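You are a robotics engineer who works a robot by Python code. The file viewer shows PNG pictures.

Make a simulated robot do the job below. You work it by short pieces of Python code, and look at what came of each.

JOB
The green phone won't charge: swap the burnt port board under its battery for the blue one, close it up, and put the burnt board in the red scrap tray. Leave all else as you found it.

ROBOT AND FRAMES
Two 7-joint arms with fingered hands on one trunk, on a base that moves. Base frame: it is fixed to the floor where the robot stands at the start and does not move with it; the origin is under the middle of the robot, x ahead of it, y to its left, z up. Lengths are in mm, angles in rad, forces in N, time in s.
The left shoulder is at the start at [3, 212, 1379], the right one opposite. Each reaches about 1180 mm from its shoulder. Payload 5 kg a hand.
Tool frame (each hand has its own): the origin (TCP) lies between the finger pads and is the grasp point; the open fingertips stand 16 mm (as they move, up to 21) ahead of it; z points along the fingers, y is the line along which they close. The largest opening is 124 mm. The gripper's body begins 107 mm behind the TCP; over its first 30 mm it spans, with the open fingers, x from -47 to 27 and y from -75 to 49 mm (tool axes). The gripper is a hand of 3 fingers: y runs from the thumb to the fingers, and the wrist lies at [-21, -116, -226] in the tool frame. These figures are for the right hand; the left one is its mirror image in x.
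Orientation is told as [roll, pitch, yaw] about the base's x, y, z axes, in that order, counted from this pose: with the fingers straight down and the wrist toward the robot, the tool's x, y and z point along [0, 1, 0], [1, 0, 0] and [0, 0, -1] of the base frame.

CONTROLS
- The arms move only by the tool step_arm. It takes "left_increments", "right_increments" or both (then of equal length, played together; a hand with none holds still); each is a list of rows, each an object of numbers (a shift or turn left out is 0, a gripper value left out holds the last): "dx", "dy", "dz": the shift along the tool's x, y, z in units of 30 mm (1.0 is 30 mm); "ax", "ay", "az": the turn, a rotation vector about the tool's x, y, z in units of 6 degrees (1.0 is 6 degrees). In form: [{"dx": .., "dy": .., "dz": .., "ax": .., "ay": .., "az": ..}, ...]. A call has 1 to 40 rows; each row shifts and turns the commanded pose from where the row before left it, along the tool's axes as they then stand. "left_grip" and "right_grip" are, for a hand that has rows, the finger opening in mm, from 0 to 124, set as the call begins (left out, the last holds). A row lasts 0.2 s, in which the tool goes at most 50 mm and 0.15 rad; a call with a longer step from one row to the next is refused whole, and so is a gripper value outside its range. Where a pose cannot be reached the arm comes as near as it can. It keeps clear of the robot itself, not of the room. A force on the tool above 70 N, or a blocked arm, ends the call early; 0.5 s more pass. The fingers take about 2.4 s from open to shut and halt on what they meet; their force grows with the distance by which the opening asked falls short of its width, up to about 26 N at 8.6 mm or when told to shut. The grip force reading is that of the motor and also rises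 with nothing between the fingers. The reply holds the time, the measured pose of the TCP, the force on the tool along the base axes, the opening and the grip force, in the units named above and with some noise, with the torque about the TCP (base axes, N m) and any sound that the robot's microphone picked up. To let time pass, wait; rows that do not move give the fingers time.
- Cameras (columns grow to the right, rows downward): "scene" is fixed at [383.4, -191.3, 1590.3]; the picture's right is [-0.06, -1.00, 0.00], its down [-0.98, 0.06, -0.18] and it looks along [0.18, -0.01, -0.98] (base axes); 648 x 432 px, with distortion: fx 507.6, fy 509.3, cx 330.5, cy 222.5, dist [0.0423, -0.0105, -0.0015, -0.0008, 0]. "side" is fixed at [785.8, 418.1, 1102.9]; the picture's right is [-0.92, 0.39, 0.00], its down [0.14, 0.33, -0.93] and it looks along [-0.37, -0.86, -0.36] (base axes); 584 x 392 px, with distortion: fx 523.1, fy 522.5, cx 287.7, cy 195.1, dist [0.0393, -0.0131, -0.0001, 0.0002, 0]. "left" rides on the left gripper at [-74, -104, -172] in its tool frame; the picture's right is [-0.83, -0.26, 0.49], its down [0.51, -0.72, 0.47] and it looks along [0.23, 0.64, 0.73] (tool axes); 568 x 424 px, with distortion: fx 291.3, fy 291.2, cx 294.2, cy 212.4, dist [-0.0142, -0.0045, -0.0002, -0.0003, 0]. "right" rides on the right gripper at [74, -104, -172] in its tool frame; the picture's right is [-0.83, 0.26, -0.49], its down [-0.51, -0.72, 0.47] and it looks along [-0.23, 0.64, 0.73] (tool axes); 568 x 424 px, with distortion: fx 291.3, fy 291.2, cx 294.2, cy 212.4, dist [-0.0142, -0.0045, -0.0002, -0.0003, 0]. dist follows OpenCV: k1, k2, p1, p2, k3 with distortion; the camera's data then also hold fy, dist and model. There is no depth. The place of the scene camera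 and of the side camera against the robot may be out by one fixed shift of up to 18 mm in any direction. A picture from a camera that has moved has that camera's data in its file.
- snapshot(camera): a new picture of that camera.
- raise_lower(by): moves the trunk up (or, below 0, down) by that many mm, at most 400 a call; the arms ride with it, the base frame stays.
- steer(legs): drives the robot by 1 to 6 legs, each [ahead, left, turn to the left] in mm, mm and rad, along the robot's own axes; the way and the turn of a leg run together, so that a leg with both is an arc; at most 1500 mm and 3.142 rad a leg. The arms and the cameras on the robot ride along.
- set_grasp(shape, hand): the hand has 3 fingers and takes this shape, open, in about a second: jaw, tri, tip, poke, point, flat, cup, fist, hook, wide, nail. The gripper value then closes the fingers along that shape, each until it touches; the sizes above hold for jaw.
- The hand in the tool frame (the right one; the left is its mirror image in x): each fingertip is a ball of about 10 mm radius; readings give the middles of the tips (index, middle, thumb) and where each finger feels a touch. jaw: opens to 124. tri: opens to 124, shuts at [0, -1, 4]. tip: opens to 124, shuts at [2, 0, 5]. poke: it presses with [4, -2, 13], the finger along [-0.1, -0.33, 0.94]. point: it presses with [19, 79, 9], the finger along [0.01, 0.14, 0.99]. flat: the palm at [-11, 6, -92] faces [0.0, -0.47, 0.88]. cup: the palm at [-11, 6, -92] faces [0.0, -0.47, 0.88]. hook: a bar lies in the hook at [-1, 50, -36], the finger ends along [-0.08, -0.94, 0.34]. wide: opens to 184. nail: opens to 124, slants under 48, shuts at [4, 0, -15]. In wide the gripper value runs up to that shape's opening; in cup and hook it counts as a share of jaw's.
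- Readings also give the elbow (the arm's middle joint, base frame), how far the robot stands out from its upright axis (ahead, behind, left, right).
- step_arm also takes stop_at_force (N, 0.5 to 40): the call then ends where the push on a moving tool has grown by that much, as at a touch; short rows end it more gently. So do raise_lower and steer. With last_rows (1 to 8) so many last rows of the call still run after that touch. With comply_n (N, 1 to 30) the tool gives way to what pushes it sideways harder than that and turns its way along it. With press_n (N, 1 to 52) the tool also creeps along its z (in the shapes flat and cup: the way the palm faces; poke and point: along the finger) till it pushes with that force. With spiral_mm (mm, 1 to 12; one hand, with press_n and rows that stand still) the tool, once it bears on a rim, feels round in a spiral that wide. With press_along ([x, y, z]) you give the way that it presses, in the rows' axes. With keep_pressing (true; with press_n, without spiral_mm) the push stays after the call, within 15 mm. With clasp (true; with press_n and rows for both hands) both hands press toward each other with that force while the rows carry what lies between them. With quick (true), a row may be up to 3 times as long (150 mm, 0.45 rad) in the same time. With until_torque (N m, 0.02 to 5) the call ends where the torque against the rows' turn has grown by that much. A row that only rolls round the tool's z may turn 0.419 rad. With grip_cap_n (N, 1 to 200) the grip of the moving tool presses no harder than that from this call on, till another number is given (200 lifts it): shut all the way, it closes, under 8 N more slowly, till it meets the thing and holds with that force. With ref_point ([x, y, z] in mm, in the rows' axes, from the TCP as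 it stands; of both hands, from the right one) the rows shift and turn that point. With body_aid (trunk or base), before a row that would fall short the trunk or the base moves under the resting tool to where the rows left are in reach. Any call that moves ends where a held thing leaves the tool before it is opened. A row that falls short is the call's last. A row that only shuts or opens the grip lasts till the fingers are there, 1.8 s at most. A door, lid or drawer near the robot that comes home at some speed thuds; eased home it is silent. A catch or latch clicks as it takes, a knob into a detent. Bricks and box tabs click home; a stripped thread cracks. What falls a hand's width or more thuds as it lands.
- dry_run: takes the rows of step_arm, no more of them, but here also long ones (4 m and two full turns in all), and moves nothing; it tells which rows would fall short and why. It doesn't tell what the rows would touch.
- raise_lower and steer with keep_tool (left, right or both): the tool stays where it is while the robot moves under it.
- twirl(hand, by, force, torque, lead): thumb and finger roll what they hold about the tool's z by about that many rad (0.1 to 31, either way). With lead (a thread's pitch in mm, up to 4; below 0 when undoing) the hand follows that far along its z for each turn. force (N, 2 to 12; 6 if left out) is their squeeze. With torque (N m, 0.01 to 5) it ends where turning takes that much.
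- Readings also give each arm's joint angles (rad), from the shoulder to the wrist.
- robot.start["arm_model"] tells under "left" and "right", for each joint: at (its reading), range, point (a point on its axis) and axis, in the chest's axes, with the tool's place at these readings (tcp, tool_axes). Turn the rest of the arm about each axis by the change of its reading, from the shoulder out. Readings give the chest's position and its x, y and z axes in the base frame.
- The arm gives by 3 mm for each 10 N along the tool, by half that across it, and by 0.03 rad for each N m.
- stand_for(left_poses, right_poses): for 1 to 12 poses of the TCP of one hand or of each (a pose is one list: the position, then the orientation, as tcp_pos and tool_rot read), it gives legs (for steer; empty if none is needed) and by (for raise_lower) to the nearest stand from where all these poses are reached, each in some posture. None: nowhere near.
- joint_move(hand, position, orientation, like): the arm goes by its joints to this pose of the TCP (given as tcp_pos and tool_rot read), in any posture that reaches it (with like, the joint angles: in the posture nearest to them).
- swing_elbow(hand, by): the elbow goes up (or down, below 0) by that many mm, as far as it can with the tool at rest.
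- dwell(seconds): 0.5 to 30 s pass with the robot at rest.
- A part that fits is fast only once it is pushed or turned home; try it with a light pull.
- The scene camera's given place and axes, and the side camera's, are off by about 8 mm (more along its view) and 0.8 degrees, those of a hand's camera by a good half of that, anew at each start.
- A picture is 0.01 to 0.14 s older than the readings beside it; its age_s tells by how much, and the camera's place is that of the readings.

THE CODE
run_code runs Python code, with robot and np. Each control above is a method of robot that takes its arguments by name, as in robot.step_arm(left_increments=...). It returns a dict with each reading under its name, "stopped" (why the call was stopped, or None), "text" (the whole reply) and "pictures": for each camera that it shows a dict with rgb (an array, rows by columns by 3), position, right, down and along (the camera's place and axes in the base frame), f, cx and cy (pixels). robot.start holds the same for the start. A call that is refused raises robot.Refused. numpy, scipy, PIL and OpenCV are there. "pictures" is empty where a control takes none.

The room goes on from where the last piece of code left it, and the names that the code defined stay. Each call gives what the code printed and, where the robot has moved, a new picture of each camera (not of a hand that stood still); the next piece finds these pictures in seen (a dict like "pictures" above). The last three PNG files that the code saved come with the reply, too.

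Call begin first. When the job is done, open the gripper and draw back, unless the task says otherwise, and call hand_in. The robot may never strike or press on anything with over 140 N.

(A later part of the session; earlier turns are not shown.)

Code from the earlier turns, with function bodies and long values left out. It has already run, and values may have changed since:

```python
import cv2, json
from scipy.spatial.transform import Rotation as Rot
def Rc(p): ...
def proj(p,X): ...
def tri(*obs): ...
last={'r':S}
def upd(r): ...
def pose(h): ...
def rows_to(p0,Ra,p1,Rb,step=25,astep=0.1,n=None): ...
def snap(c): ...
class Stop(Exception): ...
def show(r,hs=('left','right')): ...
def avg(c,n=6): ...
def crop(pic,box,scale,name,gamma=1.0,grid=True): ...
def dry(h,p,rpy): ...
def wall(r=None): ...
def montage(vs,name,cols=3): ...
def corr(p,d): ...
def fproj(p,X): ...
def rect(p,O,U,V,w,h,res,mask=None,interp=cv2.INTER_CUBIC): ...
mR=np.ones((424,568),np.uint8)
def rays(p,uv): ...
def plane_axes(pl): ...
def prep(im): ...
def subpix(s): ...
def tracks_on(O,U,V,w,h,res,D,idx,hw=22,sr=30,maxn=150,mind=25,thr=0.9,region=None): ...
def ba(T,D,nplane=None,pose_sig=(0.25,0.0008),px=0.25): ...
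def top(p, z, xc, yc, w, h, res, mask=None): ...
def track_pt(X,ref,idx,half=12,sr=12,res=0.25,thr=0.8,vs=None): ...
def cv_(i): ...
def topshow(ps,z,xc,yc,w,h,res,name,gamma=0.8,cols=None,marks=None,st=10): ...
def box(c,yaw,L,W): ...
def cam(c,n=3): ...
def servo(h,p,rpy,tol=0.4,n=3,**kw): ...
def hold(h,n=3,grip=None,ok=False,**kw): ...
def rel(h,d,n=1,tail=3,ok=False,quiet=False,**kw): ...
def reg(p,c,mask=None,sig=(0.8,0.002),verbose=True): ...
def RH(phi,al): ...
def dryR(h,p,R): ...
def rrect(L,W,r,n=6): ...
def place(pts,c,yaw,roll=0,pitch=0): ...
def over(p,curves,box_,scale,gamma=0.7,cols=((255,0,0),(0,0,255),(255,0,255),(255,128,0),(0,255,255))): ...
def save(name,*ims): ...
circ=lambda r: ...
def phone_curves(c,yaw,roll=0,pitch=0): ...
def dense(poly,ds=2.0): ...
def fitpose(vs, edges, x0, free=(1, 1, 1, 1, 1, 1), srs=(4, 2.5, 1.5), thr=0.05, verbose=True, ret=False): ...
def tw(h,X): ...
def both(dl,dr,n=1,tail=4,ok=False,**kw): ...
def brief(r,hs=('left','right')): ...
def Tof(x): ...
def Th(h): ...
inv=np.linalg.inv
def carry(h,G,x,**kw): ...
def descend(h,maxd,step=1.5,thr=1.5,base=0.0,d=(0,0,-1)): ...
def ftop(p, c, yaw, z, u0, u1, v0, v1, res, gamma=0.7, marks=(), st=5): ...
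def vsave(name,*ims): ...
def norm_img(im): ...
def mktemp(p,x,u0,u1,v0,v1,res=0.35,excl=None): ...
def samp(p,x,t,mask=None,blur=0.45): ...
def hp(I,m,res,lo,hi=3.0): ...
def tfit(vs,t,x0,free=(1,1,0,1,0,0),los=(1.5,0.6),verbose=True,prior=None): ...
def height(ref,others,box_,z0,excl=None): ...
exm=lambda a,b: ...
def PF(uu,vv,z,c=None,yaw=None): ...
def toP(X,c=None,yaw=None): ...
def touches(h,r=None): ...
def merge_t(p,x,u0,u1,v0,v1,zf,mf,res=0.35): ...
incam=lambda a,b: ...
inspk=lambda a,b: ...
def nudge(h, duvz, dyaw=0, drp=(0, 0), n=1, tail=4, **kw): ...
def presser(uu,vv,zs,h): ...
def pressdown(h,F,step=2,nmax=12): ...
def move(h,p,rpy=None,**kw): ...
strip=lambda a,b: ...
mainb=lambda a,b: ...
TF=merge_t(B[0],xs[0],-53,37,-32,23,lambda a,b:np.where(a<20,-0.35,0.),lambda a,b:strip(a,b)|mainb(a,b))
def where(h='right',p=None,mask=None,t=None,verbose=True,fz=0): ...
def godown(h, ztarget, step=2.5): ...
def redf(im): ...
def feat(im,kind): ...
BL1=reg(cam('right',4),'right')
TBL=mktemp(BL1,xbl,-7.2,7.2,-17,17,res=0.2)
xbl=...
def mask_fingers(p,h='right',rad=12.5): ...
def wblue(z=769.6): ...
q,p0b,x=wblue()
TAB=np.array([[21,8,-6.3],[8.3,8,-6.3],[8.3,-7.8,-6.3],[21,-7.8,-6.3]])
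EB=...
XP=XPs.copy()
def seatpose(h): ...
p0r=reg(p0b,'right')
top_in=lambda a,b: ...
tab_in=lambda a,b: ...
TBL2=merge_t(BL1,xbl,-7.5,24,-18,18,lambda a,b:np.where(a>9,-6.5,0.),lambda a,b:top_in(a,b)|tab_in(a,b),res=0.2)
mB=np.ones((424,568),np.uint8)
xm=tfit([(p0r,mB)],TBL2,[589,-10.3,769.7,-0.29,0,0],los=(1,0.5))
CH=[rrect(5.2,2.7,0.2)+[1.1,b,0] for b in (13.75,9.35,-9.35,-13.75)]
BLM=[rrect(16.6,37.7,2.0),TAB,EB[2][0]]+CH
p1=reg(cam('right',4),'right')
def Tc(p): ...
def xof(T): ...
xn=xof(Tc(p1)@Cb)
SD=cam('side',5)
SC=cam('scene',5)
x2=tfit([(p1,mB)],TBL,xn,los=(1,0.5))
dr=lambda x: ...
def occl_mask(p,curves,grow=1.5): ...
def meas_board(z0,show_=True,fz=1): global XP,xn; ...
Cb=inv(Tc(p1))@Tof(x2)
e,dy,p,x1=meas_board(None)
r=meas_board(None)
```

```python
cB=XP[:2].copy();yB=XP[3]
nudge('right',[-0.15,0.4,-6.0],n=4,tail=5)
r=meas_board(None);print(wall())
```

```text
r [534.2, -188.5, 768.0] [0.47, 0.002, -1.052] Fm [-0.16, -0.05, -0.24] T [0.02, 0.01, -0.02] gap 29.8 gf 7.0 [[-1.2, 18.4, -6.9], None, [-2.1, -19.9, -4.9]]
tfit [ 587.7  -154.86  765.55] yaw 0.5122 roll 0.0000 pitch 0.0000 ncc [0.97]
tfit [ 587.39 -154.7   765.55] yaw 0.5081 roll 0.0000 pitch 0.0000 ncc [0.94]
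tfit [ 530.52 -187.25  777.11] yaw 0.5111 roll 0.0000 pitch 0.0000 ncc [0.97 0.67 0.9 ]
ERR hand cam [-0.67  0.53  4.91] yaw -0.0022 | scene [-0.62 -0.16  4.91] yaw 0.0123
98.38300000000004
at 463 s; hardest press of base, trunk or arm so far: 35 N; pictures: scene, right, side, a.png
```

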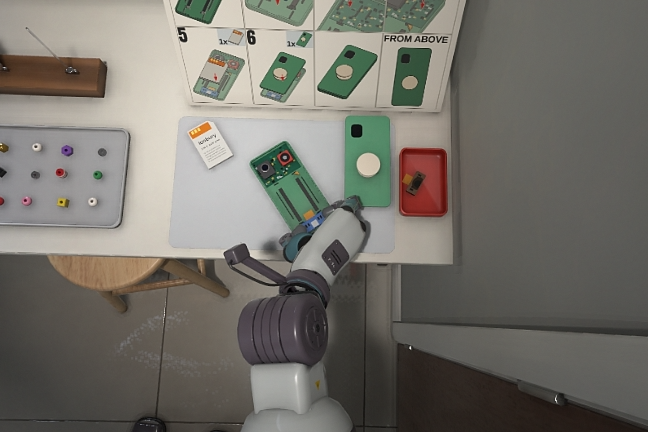

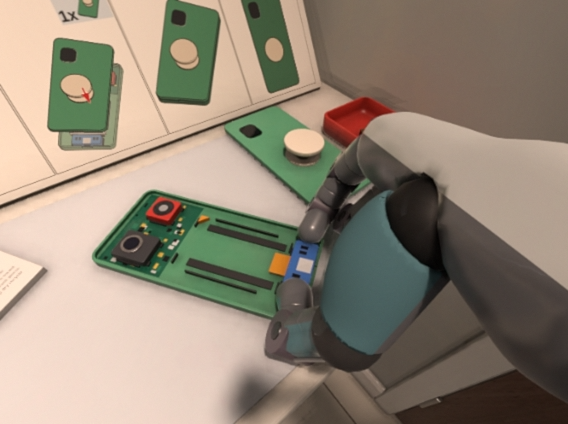

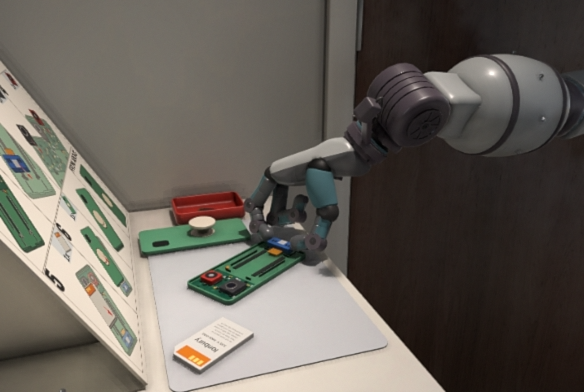

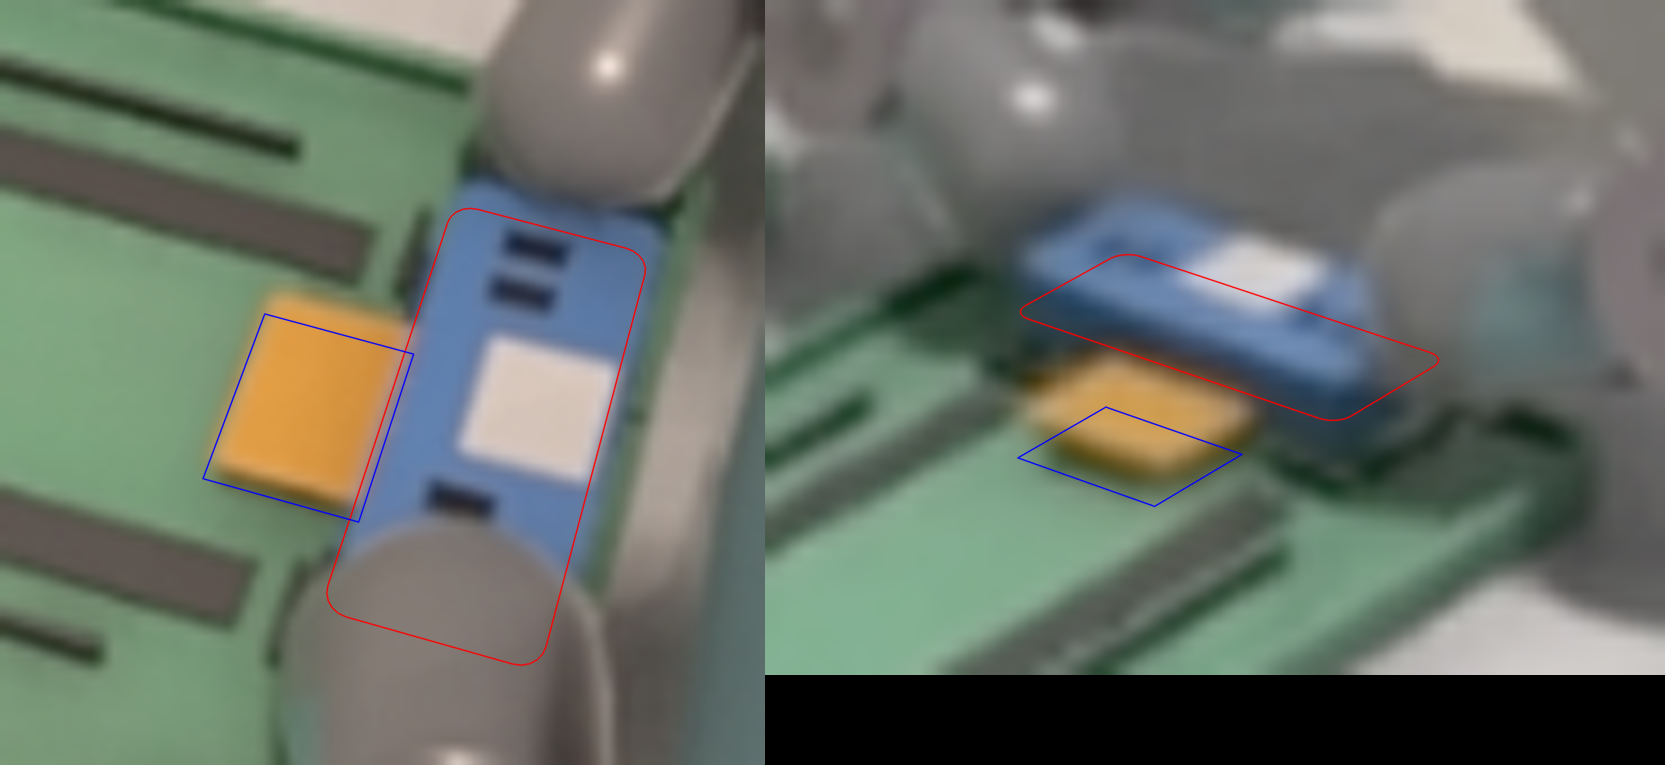

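```python
nudge('right',[0.8,-0.15,-1.0],n=2,tail=6)
r=meas_board(None);print(wall())
```

```text
r [533.3, -188.4, 767.4] [0.47, 0.002, -1.052] Fm [0.34, 0.07, -0.07] T [-0.01, -0.01, -0.02] gap 30.2 gf 7.1 [[-1.1, 18.2, -6.6], None, [-1.9, -19.9, -6.8]]
tfit [ 587.58 -155.11  765.55] yaw 0.5135 roll 0.0000 pitch 0.0000 ncc [0.97]
tfit [ 587.39 -154.69  765.55] yaw 0.5081 roll 0.0000 pitch 0.0000 ncc [0.95]
tfit [ 531.66 -188.    776.23] yaw 0.5206 roll 0.0000 pitch 0.0000 ncc [0.97 0.7  0.9 ]
ERR hand cam [ 0.05 -0.53  4.03] yaw 0.0066 | scene [ 0.13 -1.28  4.03] yaw 0.0119
97.81
at 464 s; hardest press of base, trunk or arm so far: 35 N; pictures: scene, side, a.png
```

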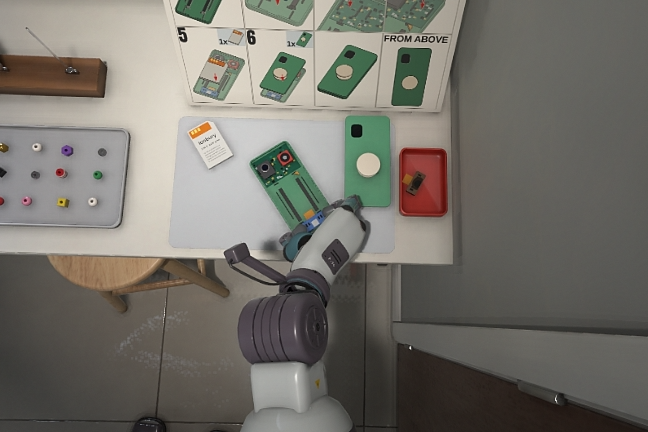

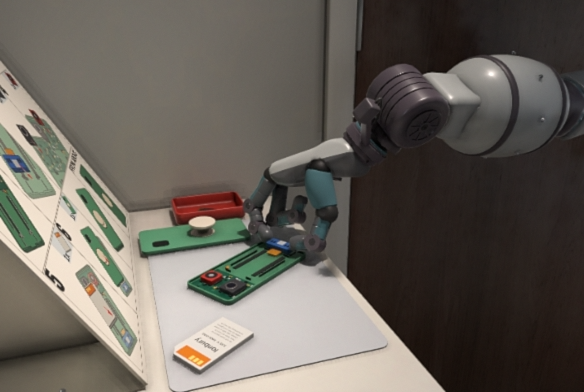

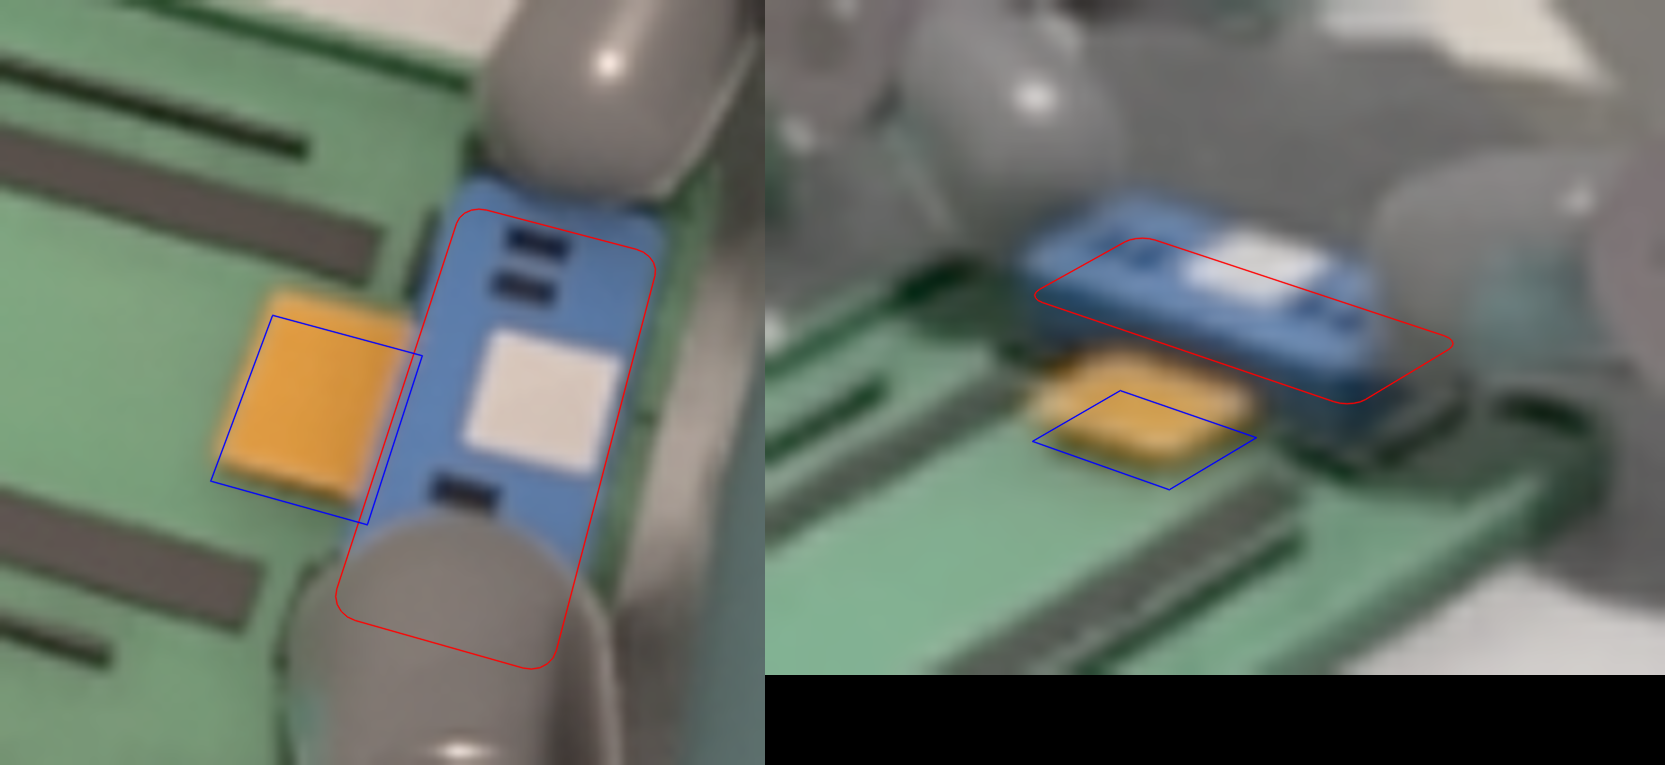

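```python
nudge('right',[0.0,0.7,-1.2],n=2,tail=6)
r=meas_board(None);print(wall())
```

```text
r [532.9, -188.3, 767.0] [0.47, 0.002, -1.052] Fm [0.13, 0.06, 0.14] T [0.0, 0.01, 0.03] gap 30.2 gf 7.4 [[-1.1, 17.4, -6.8], None, [-2.3, -19.7, -6.3]]
tfit [ 587.58 -155.1   765.55] yaw 0.5135 roll 0.0000 pitch 0.0000 ncc [0.97]
tfit [ 587.39 -154.7   765.55] yaw 0.5083 roll 0.0000 pitch 0.0000 ncc [0.94]
tfit [ 531.32 -187.9   775.83] yaw 0.5187 roll 0.0000 pitch 0.0000 ncc [0.97 0.68 0.9 ]
ERR hand cam [-0.21 -0.27  3.63] yaw 0.0053 | scene [-0.12 -1.03  3.63] yaw 0.0118
97.81
at 466 s; hardest press of base, trunk or arm so far: 35 N; pictures: scene, side, a.png
```

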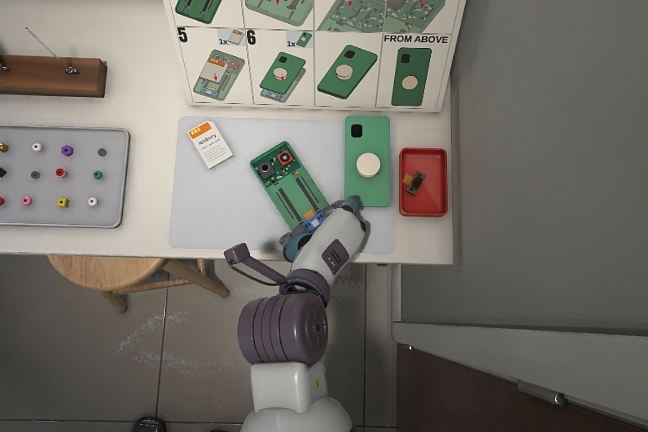

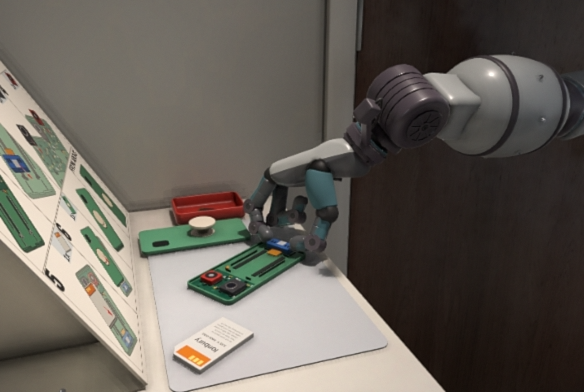

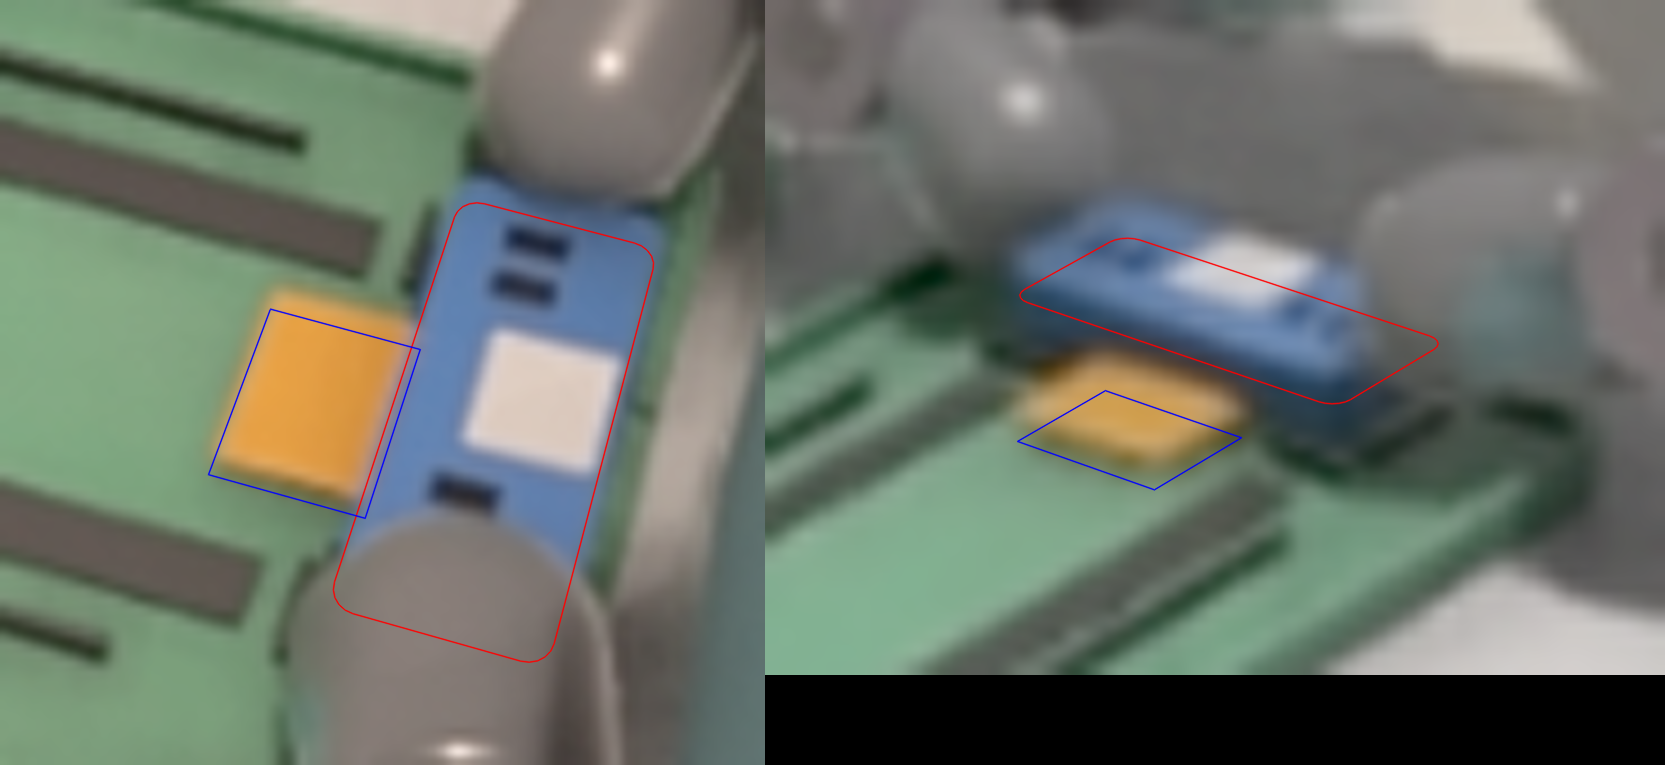

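```python
nudge('right',[0.35,0.25,-1.7],n=3,tail=6)
r=meas_board(None);print(wall())
```

```text
r [535.3, -186.1, 764.5] [0.47, 0.002, -1.052] Fm [-0.29, 0.2, 0.45] T [-0.01, 0.01, -0.03] gap 30.2 gf 6.6 [[-0.9, 19.5, -6.9], None, [-1.9, -18.6, -6.0]]
  ** None {'heard': 'snap'}
tfit [ 587.84 -155.1   765.55] yaw 0.5152 roll 0.0000 pitch 0.0000 ncc [0.96]
tfit [ 587.61 -154.81  765.55] yaw 0.5106 roll 0.0000 pitch 0.0000 ncc [0.94]
tfit [ 531.23 -187.1   773.52] yaw 0.5285 roll 0.0000 pitch 0.0000 ncc [0.97 0.69 0.9 ]
ERR hand cam [-0.02  0.76  1.32] yaw 0.0057 | scene [-0.    0.01  1.32] yaw 0.0253
102.428
at 468 s; hardest press of base, trunk or arm so far: 35 N; pictures: scene, side, a.png
```

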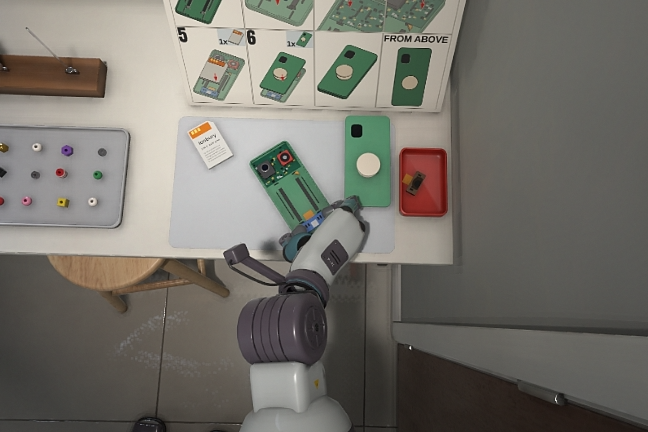

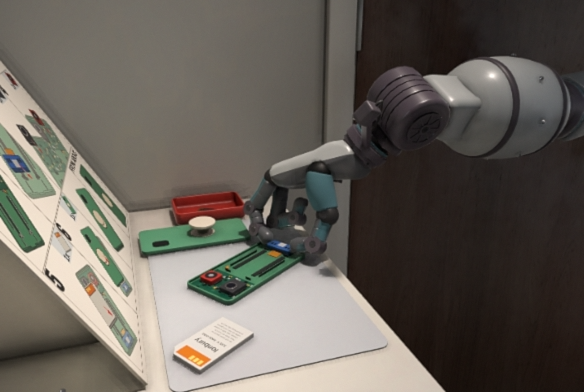

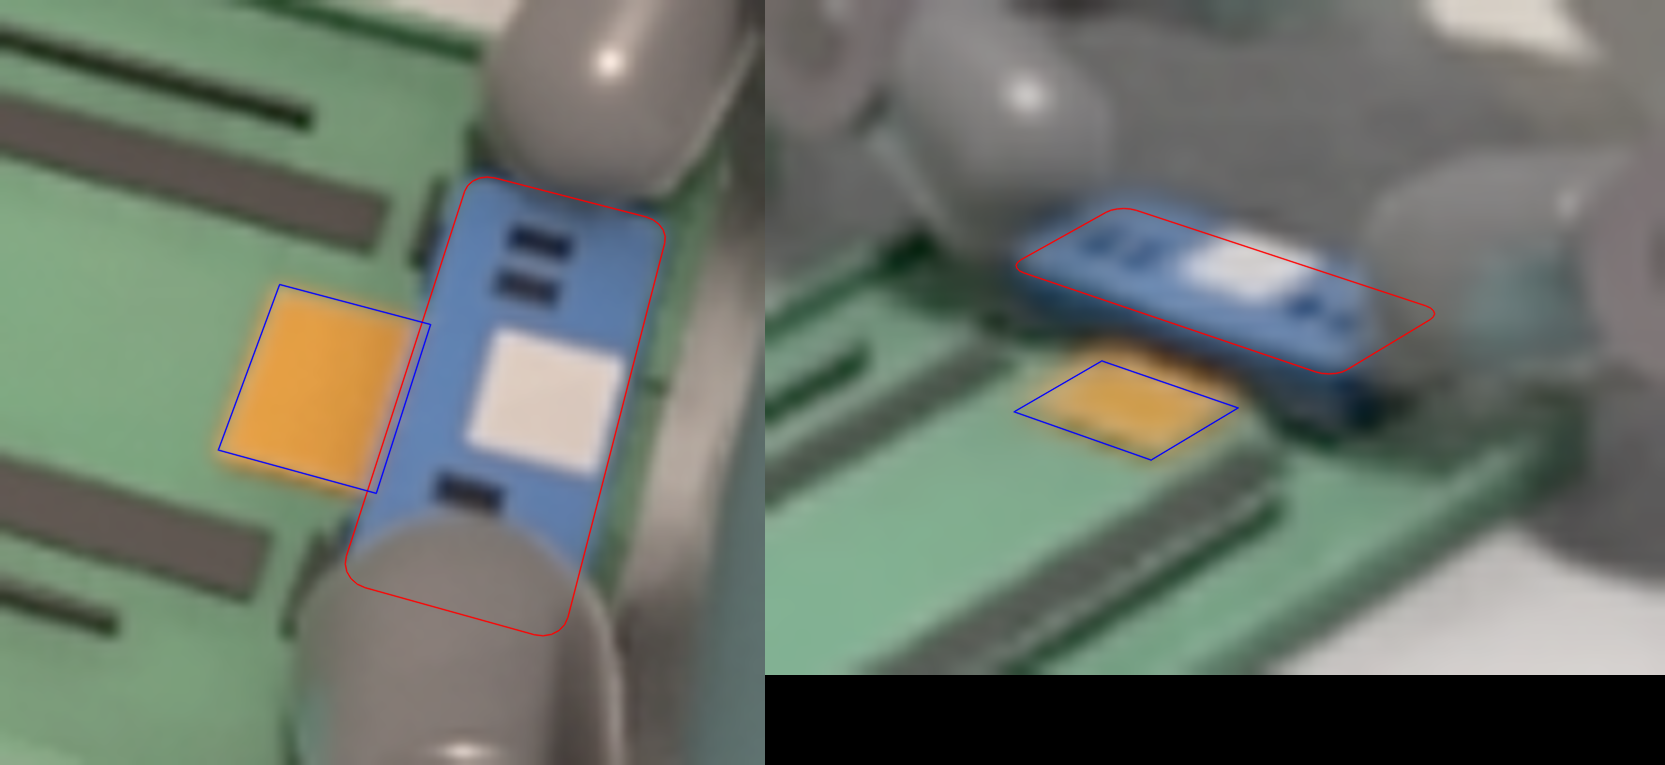

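```python
print(last['r']['text'])
nudge('right',[0.0,0.0,-1.5],n=3,tail=6)
r=meas_board(None);print(wall())
```

```text
time: 467.8
left_tcp_pos: [518.4, 401.3, 980.9]
left_tool_rot: [0.005, -0.004, -0.698]
left_ft_force: [-0.1, -0.7, -0.7]
left_mean force: [0.24, -0.07, 0.17]
left_ft_torque: [0.03, 0.01, 0.0]
left_finger_gap: 119.0
left_grasp_force: 0.1
left_shape: point
left_fingertips: [[-19.0, 77.2, 0.6], [13.7, -8.3, -69.8], [-22.6, 37.1, -33.2]]
left_joint angles: [0.351, 1.299, -0.597, 2.335, 0.812, -0.944, 0.562]
left_elbow: [233.0, 880.0, 1244.3]
right_tcp_pos: [535.3, -186.1, 764.5]
right_tool_rot: [0.47, 0.002, -1.052]
right_ft_force: [0.1, -0.5, 1.2]
right_mean force: [-0.29, 0.2, 0.45]
right_ft_torque: [-0.01, 0.01, -0.03]
right_finger_gap: 30.2
right_grasp_force: 6.6
right_shape: nail
right_fingertips: [[3.6, 24.8, -14.1], [-13.1, -2.0, -70.9], [3.2, -27.3, -15.7]]
right_touch: [[-0.9, 19.5, -6.9], -, [-1.9, -18.6, -6.0]]
right_joint angles: [0.101, 0.45, -0.241, 1.796, -0.021, -1.023, 1.382]
right_elbow: [-70.8, -156.2, 945.4]
right joints allow a turn about the tool's z of: [3.665, -5.934]
trunk travel left (down, up): [-565.0, -2.0]
robot x, y, heading: [-4.0, 252.5, -0.251]
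stands out: [677.0, 260.0, 758.0, 498.0]
chest position: [-18.6, 254.4, 1383.8]
chest axes: [[0.9622, -0.2509, -0.1059], [0.2523, 0.9676, 0.0], [0.1025, -0.0267, 0.9944]]
heard: snap
hardest press of base, trunk or arm so far: 35 N
stops so far: 2
  r [535.3, -186.1, 764.4] [0.47, 0.002, -1.052] Fm [0.52, -0.15, 2.4] T [0.04, 0.01, -0.03] gap 30.2 gf 7.0 [[-0.4, 19.8, -6.7], None, [-1.8, -19.0, -5.9]]
tfit [ 587.75 -155.1   765.55] yaw 0.5162 roll 0.0000 pitch 0.0000 ncc [0.96]
tfit [ 587.58 -154.8   765.55] yaw 0.5115 roll 0.0000 pitch 0.0000 ncc [0.94]
tfit [ 531.21 -187.17  773.45] yaw 0.5285 roll 0.0000 pitch 0.0000 ncc [0.97 0.7  0.9 ]
ERR hand cam [0.   0.73 1.25] yaw 0.0055 | scene [-0.02 -0.    1.25] yaw 0.0224
102.428
at 470 s; hardest press of base, trunk or arm so far: 35 N; pictures: scene, side, a.png
```

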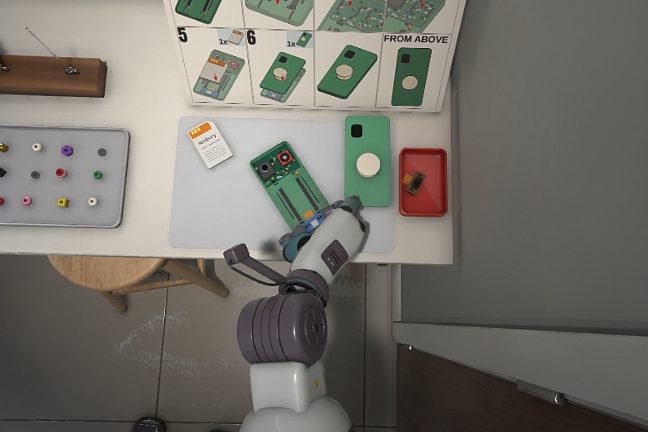

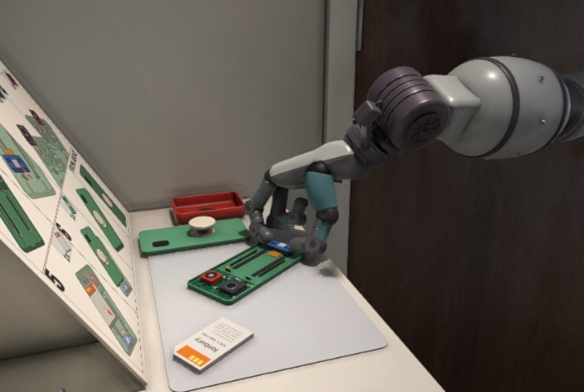

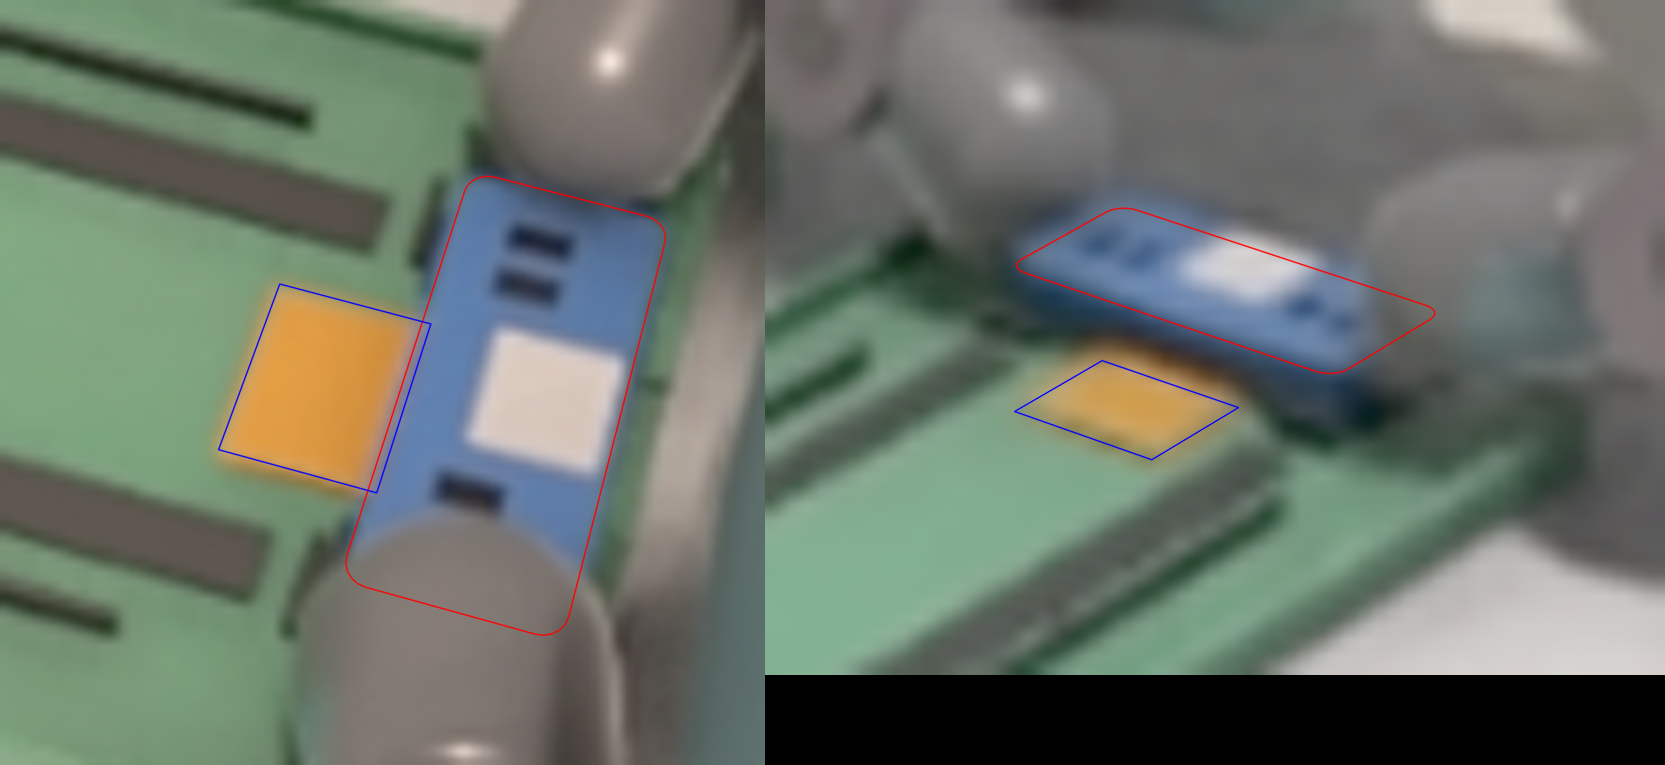

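```python
nudge('right',[0.0,0.0,-1.5],n=3,tail=5)
nudge('right',[0.0,0.0,-1.5],n=3,tail=5)
r=meas_board(None);print(wall())
```

```text
r [535.2, -186.4, 764.3] [0.472, 0.002, -1.053] Fm [0.6, 1.48, 4.92] T [-0.01, 0.03, -0.03] gap 30.3 gf 7.3 [[-0.2, 19.2, -6.9], None, [-1.9, -18.5, -6.2]]
  r [535.1, -186.2, 764.0] [0.472, 0.001, -1.053] Fm [0.28, 0.08, 8.18] T [-0.02, 0.04, -0.01] gap 30.9 gf 7.4 [[-1.0, 19.3, -7.1], None, [-2.5, -19.1, -6.5]]
tfit [ 587.63 -155.43  765.55] yaw 0.5178 roll 0.0000 pitch 0.0000 ncc [0.96]
tfit [ 587.53 -154.9   765.55] yaw 0.5124 roll 0.0000 pitch 0.0000 ncc [0.94]
tfit [ 531.15 -187.44  773.47] yaw 0.5276 roll 0.0000 pitch 0.0000 ncc [0.97 0.69 0.9 ]
ERR hand cam [0.   0.76 1.27] yaw 0.0056 | scene [-0.04  0.    1.27] yaw 0.0205
97.73599999999999
at 473 s; hardest press of base, trunk or arm so far: 35 N; pictures: scene, side, a.png
```

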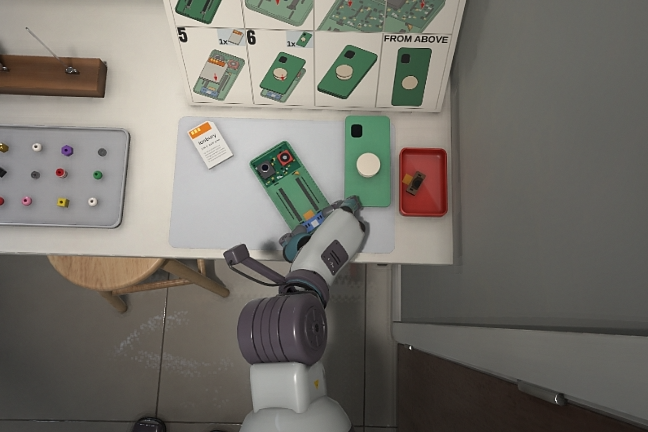

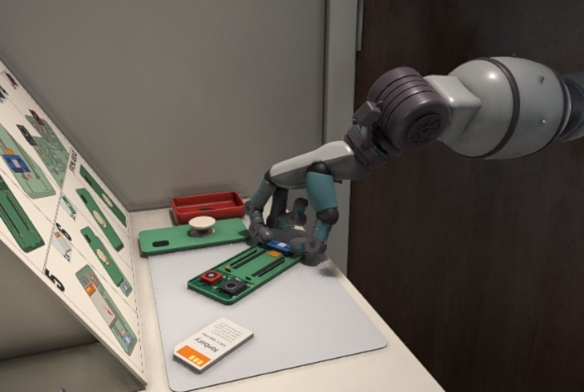

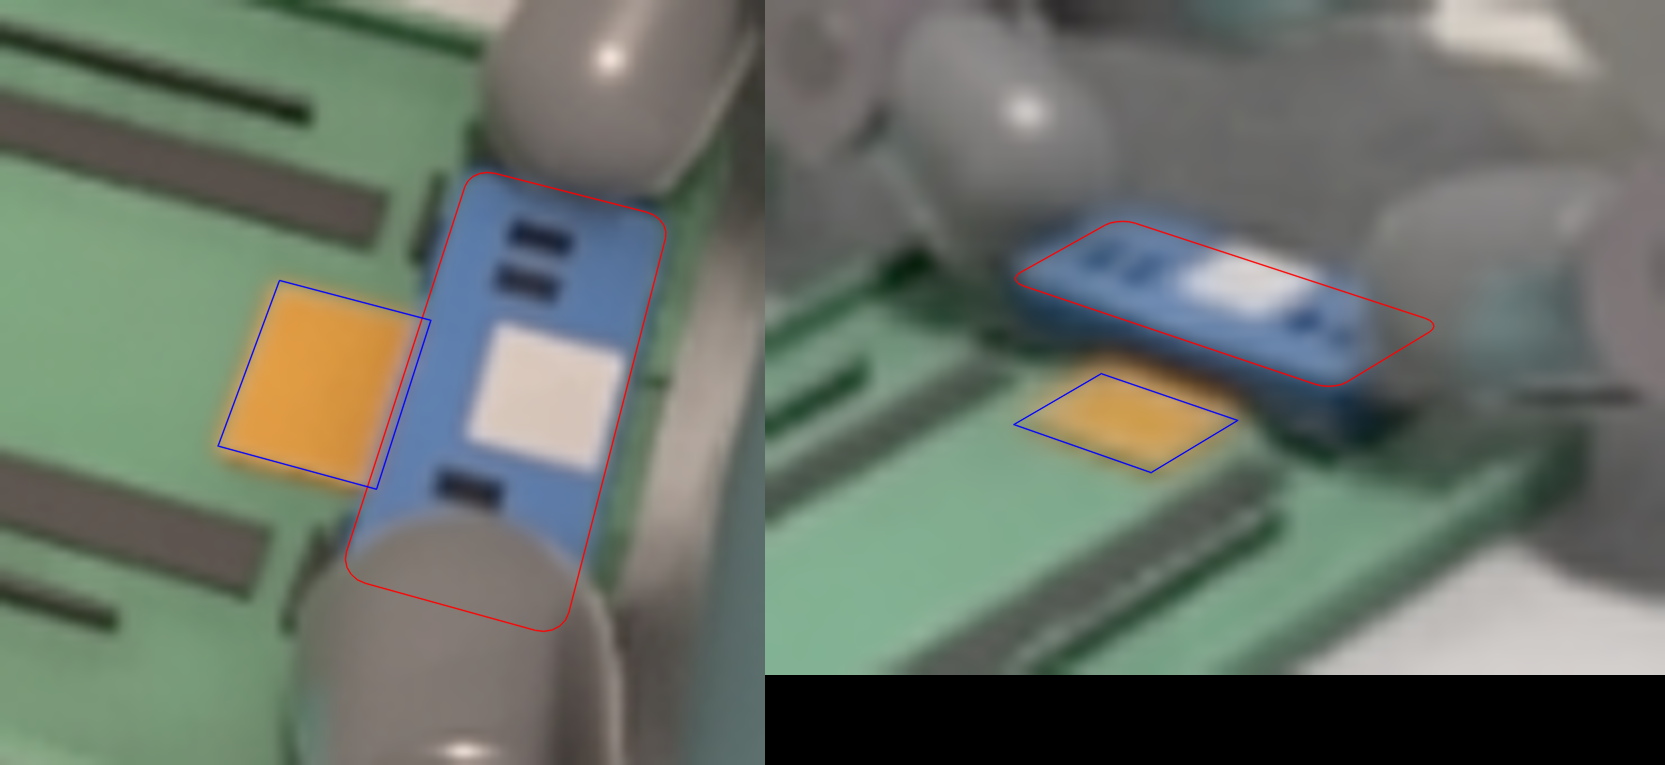

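```python
nudge('right',[0.0,0.0,3.6],n=3,tail=4)
hold('right',5,grip=38)
r=meas_board(None)
```

```text
r [533.9, -187.4, 764.7] [0.472, 0.002, -1.053] Fm [0.31, 0.08, -0.31] T [-0.01, 0.04, -0.03] gap 30.7 gf 6.8 [[-1.0, 18.5, -7.0], None, [-1.8, -18.2, -5.7]]
t 476.4 stopped: None
  right pos [533.9, -185.8, 765.0] rot [0.471, 0.0, -1.051] F [0.1, 0.2, -0.7] T [0.01, 0.02, 0.02] gap 37.7 gf 0.0 elb [-69.4, -155.2, 945.6]
  * left_mean force [-0.06, -0.22, 0.24]
  * right_mean force [0.05, 0.16, -0.13]
  tips [[3.6, 28.5, -14.1], [-13.7, -3.6, -57.6], [3.2, -30.1, -16.5]]
tfit [ 586.6  -155.14  765.55] yaw 0.5247 roll 0.0000 pitch 0.0000 ncc [0.96]
tfit [ 586.48 -154.67  765.55] yaw 0.5200 roll 0.0000 pitch 0.0000 ncc [0.93]
tfit [ 530.34 -187.6   773.5 ] yaw 0.5319 roll 0.0000 pitch 0.0000 ncc [0.98 0.75 0.91]
ERR hand cam [-0.02  0.74  1.3 ] yaw 0.0049 | scene [-0.04 -0.01  1.3 ] yaw 0.0166
at 476 s; hardest press of base, trunk or arm so far: 35 N; pictures: scene, right, side, a.png
```

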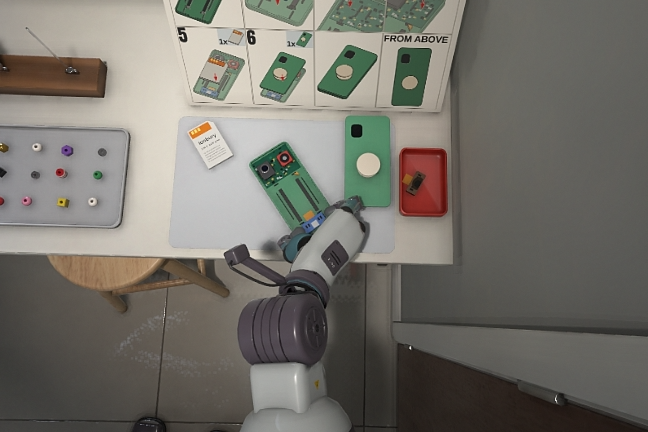

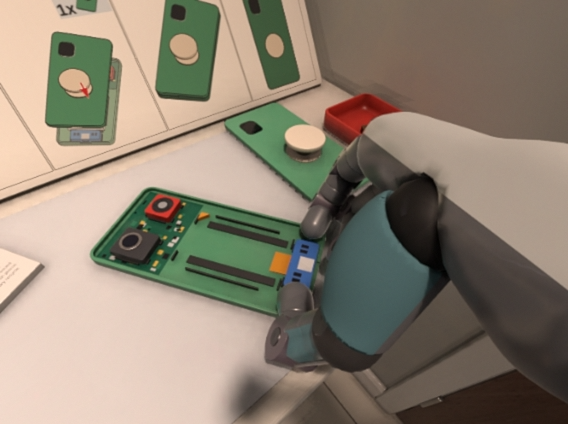

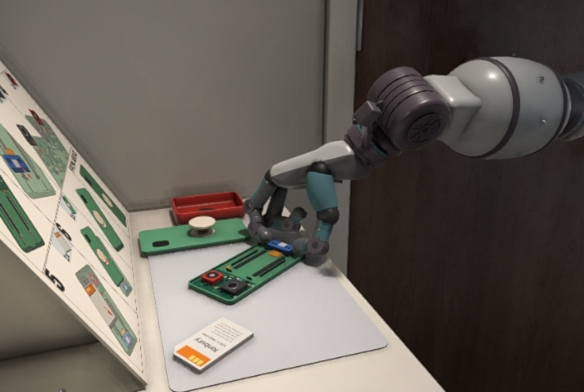

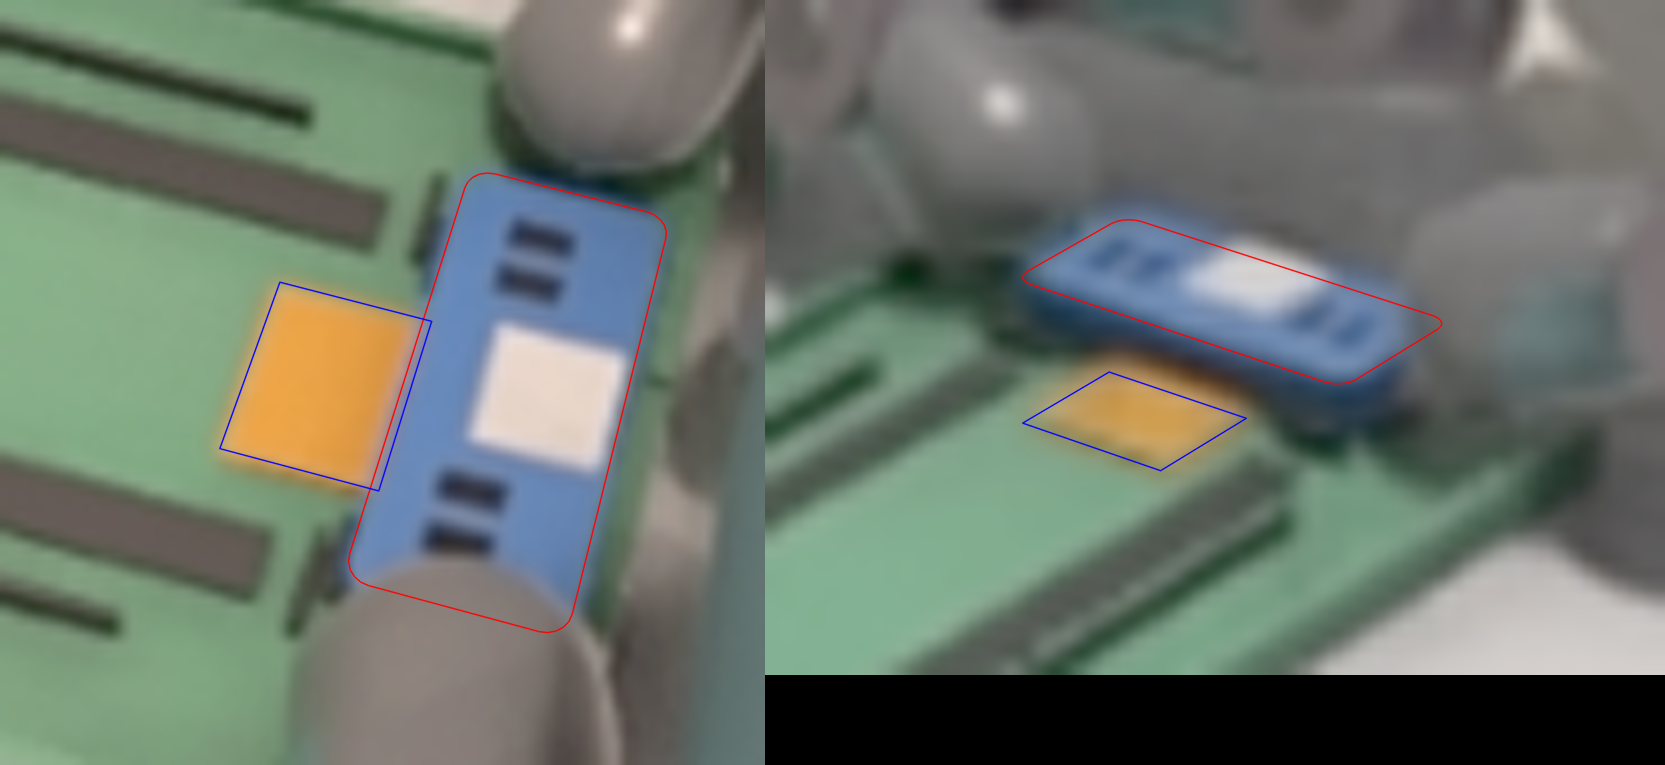

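```python
nudge('right',[0,0,14],n=4,tail=0)
nudge('right',[0,0,30],n=3,tail=3)
print(wall())
pics={k:v for k,v in globals().items() if isinstance(v,dict) and 'rgb' in v}
print([(k,v['rgb'].shape[:2],np.round(v['position']).tolist()) for k,v in pics.items()])
```

```text
r [533.5, -187.2, 778.8] [0.471, 0.0, -1.051] Fm None T [0.03, -0.03, 0.03] gap 37.7 gf 0.1 None
  r [534.0, -185.6, 806.9] [0.471, 0.0, -1.051] Fm [0.04, -0.03, 0.2] T [0.02, -0.01, 0.0] gap 37.7 gf 0.1 None
93.72699999999998
[('L1', (424, 568), [398.0, -61.0, 1162.0]), ('R1', (424, 568), [434.0, -118.0, 1039.0]), ('SD0', (392, 584), [786.0, 418.0, 1103.0]), ('p', (424, 568), [471.0, -105.0, 957.0]), ('sc', (432, 648), [383.0, -191.0, 1590.0]), ('S0', (392, 584), [779.0, 412.0, 1091.0]), ('SC0', (432, 648), [380.0, -198.0, 1568.0]), ('L0', (424, 568), [415.0, 96.0, 1100.0]), ('RK_open', (424, 568), [529.0, -76.0, 962.0]), ('RK0', (424, 568), [529.0, -77.0, 962.0]), ('S1', (392, 584), [779.0, 412.0, 1091.0]), ('RK1', (424, 568), [568.0, -66.0, 973.0]), ('RK2', (424, 568), [565.0, -66.0, 980.0]), ('SD', (392, 584), [779.0, 412.0, 1091.0]), ('RK', (424, 568), [488.0, -82.0, 1019.0]), ('RK3', (424, 568), [488.0, -82.0, 972.0]), ('LK3', (424, 568), [598.0, -44.0, 962.0]), ('LW', (424, 568), [464.0, 88.0, 1063.0]), ('PB_rest', (424, 568), [685.0, 100.0, 927.0]), ('SC', (432, 648), [380.0, -198.0, 1568.0]), ('E0', (424, 568), [535.0, -135.0, 985.0]), ('BL1', (424, 568), [536.0, 2.0, 985.0]), ('BL2', (424, 568), [587.0, 53.0, 969.0]), ('p0b', (424, 568), [607.0, 91.0, 943.0]), ('p0r', (424, 568), [606.0, 90.0, 943.0]), ('p1', (424, 568), [478.0, -100.0, 980.0])]
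at 479 s; hardest press of base, trunk or arm so far: 35 N; pictures: scene, right, side
```

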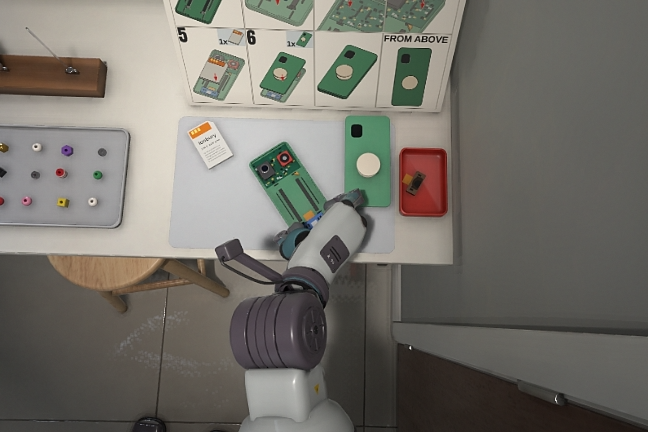

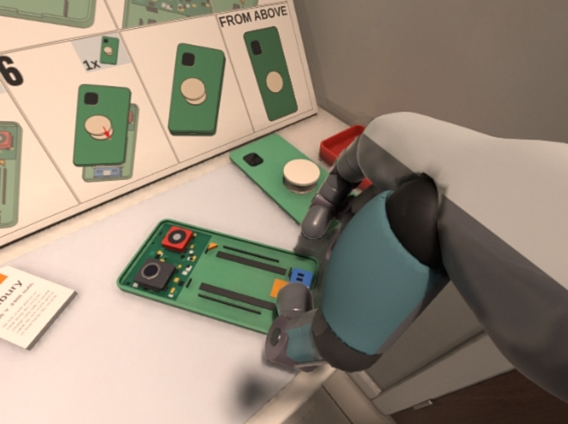

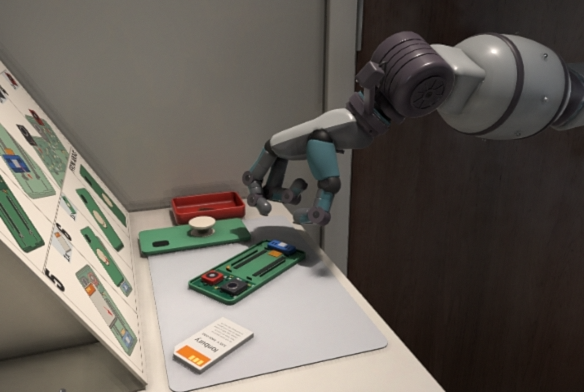

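```python
nudge('right',[-28,0,-10],n=3,tail=4);print(wall())
pB=reg(cam('right',5),'right',verbose=False);SDn=cam('side',8);SCn=cam('scene',6)
mk=mR*mB*mask_fingers(pB)
XP=tfit([(pB,mk),(SDn,None),(SCn,None)],TF,XP,los=(1.0,0.6));cB=XP[:2].copy();yB=XP[3]
ims=[]
for nm in ('E0','p1','RK3','LW'):
    q=globals()[nm];ims.append(cv2.resize(q['rgb'].astype(np.uint8),None,fx=0.75,fy=0.75))
save('a.png',*ims)
c=fproj(SDn,PF(-65,0,770)[None])[0].astype(int)
save('b.png',over(SDn,[],(c[0]-35,c[1]-20,c[0]+35,c[1]+30),12,0.6),ftop(pB,cB,yB,772.2,-85,-40,-28,28,0.08))
```

```text
r [509.8, -201.7, 797.6] [0.471, 0.0, -1.051] Fm [-0.02, -0.17, -0.11] T [0.02, 0.0, 0.03] gap 37.7 gf 0.1 None
79.65899999999999
tfit [ 586.59 -155.02  765.55] yaw 0.5255 roll 0.0000 pitch 0.0000 ncc [0.96 0.67 0.91]
at 480 s; hardest press of base, trunk or arm so far: 35 N; pictures: scene, right, side, a.png, b.png
```

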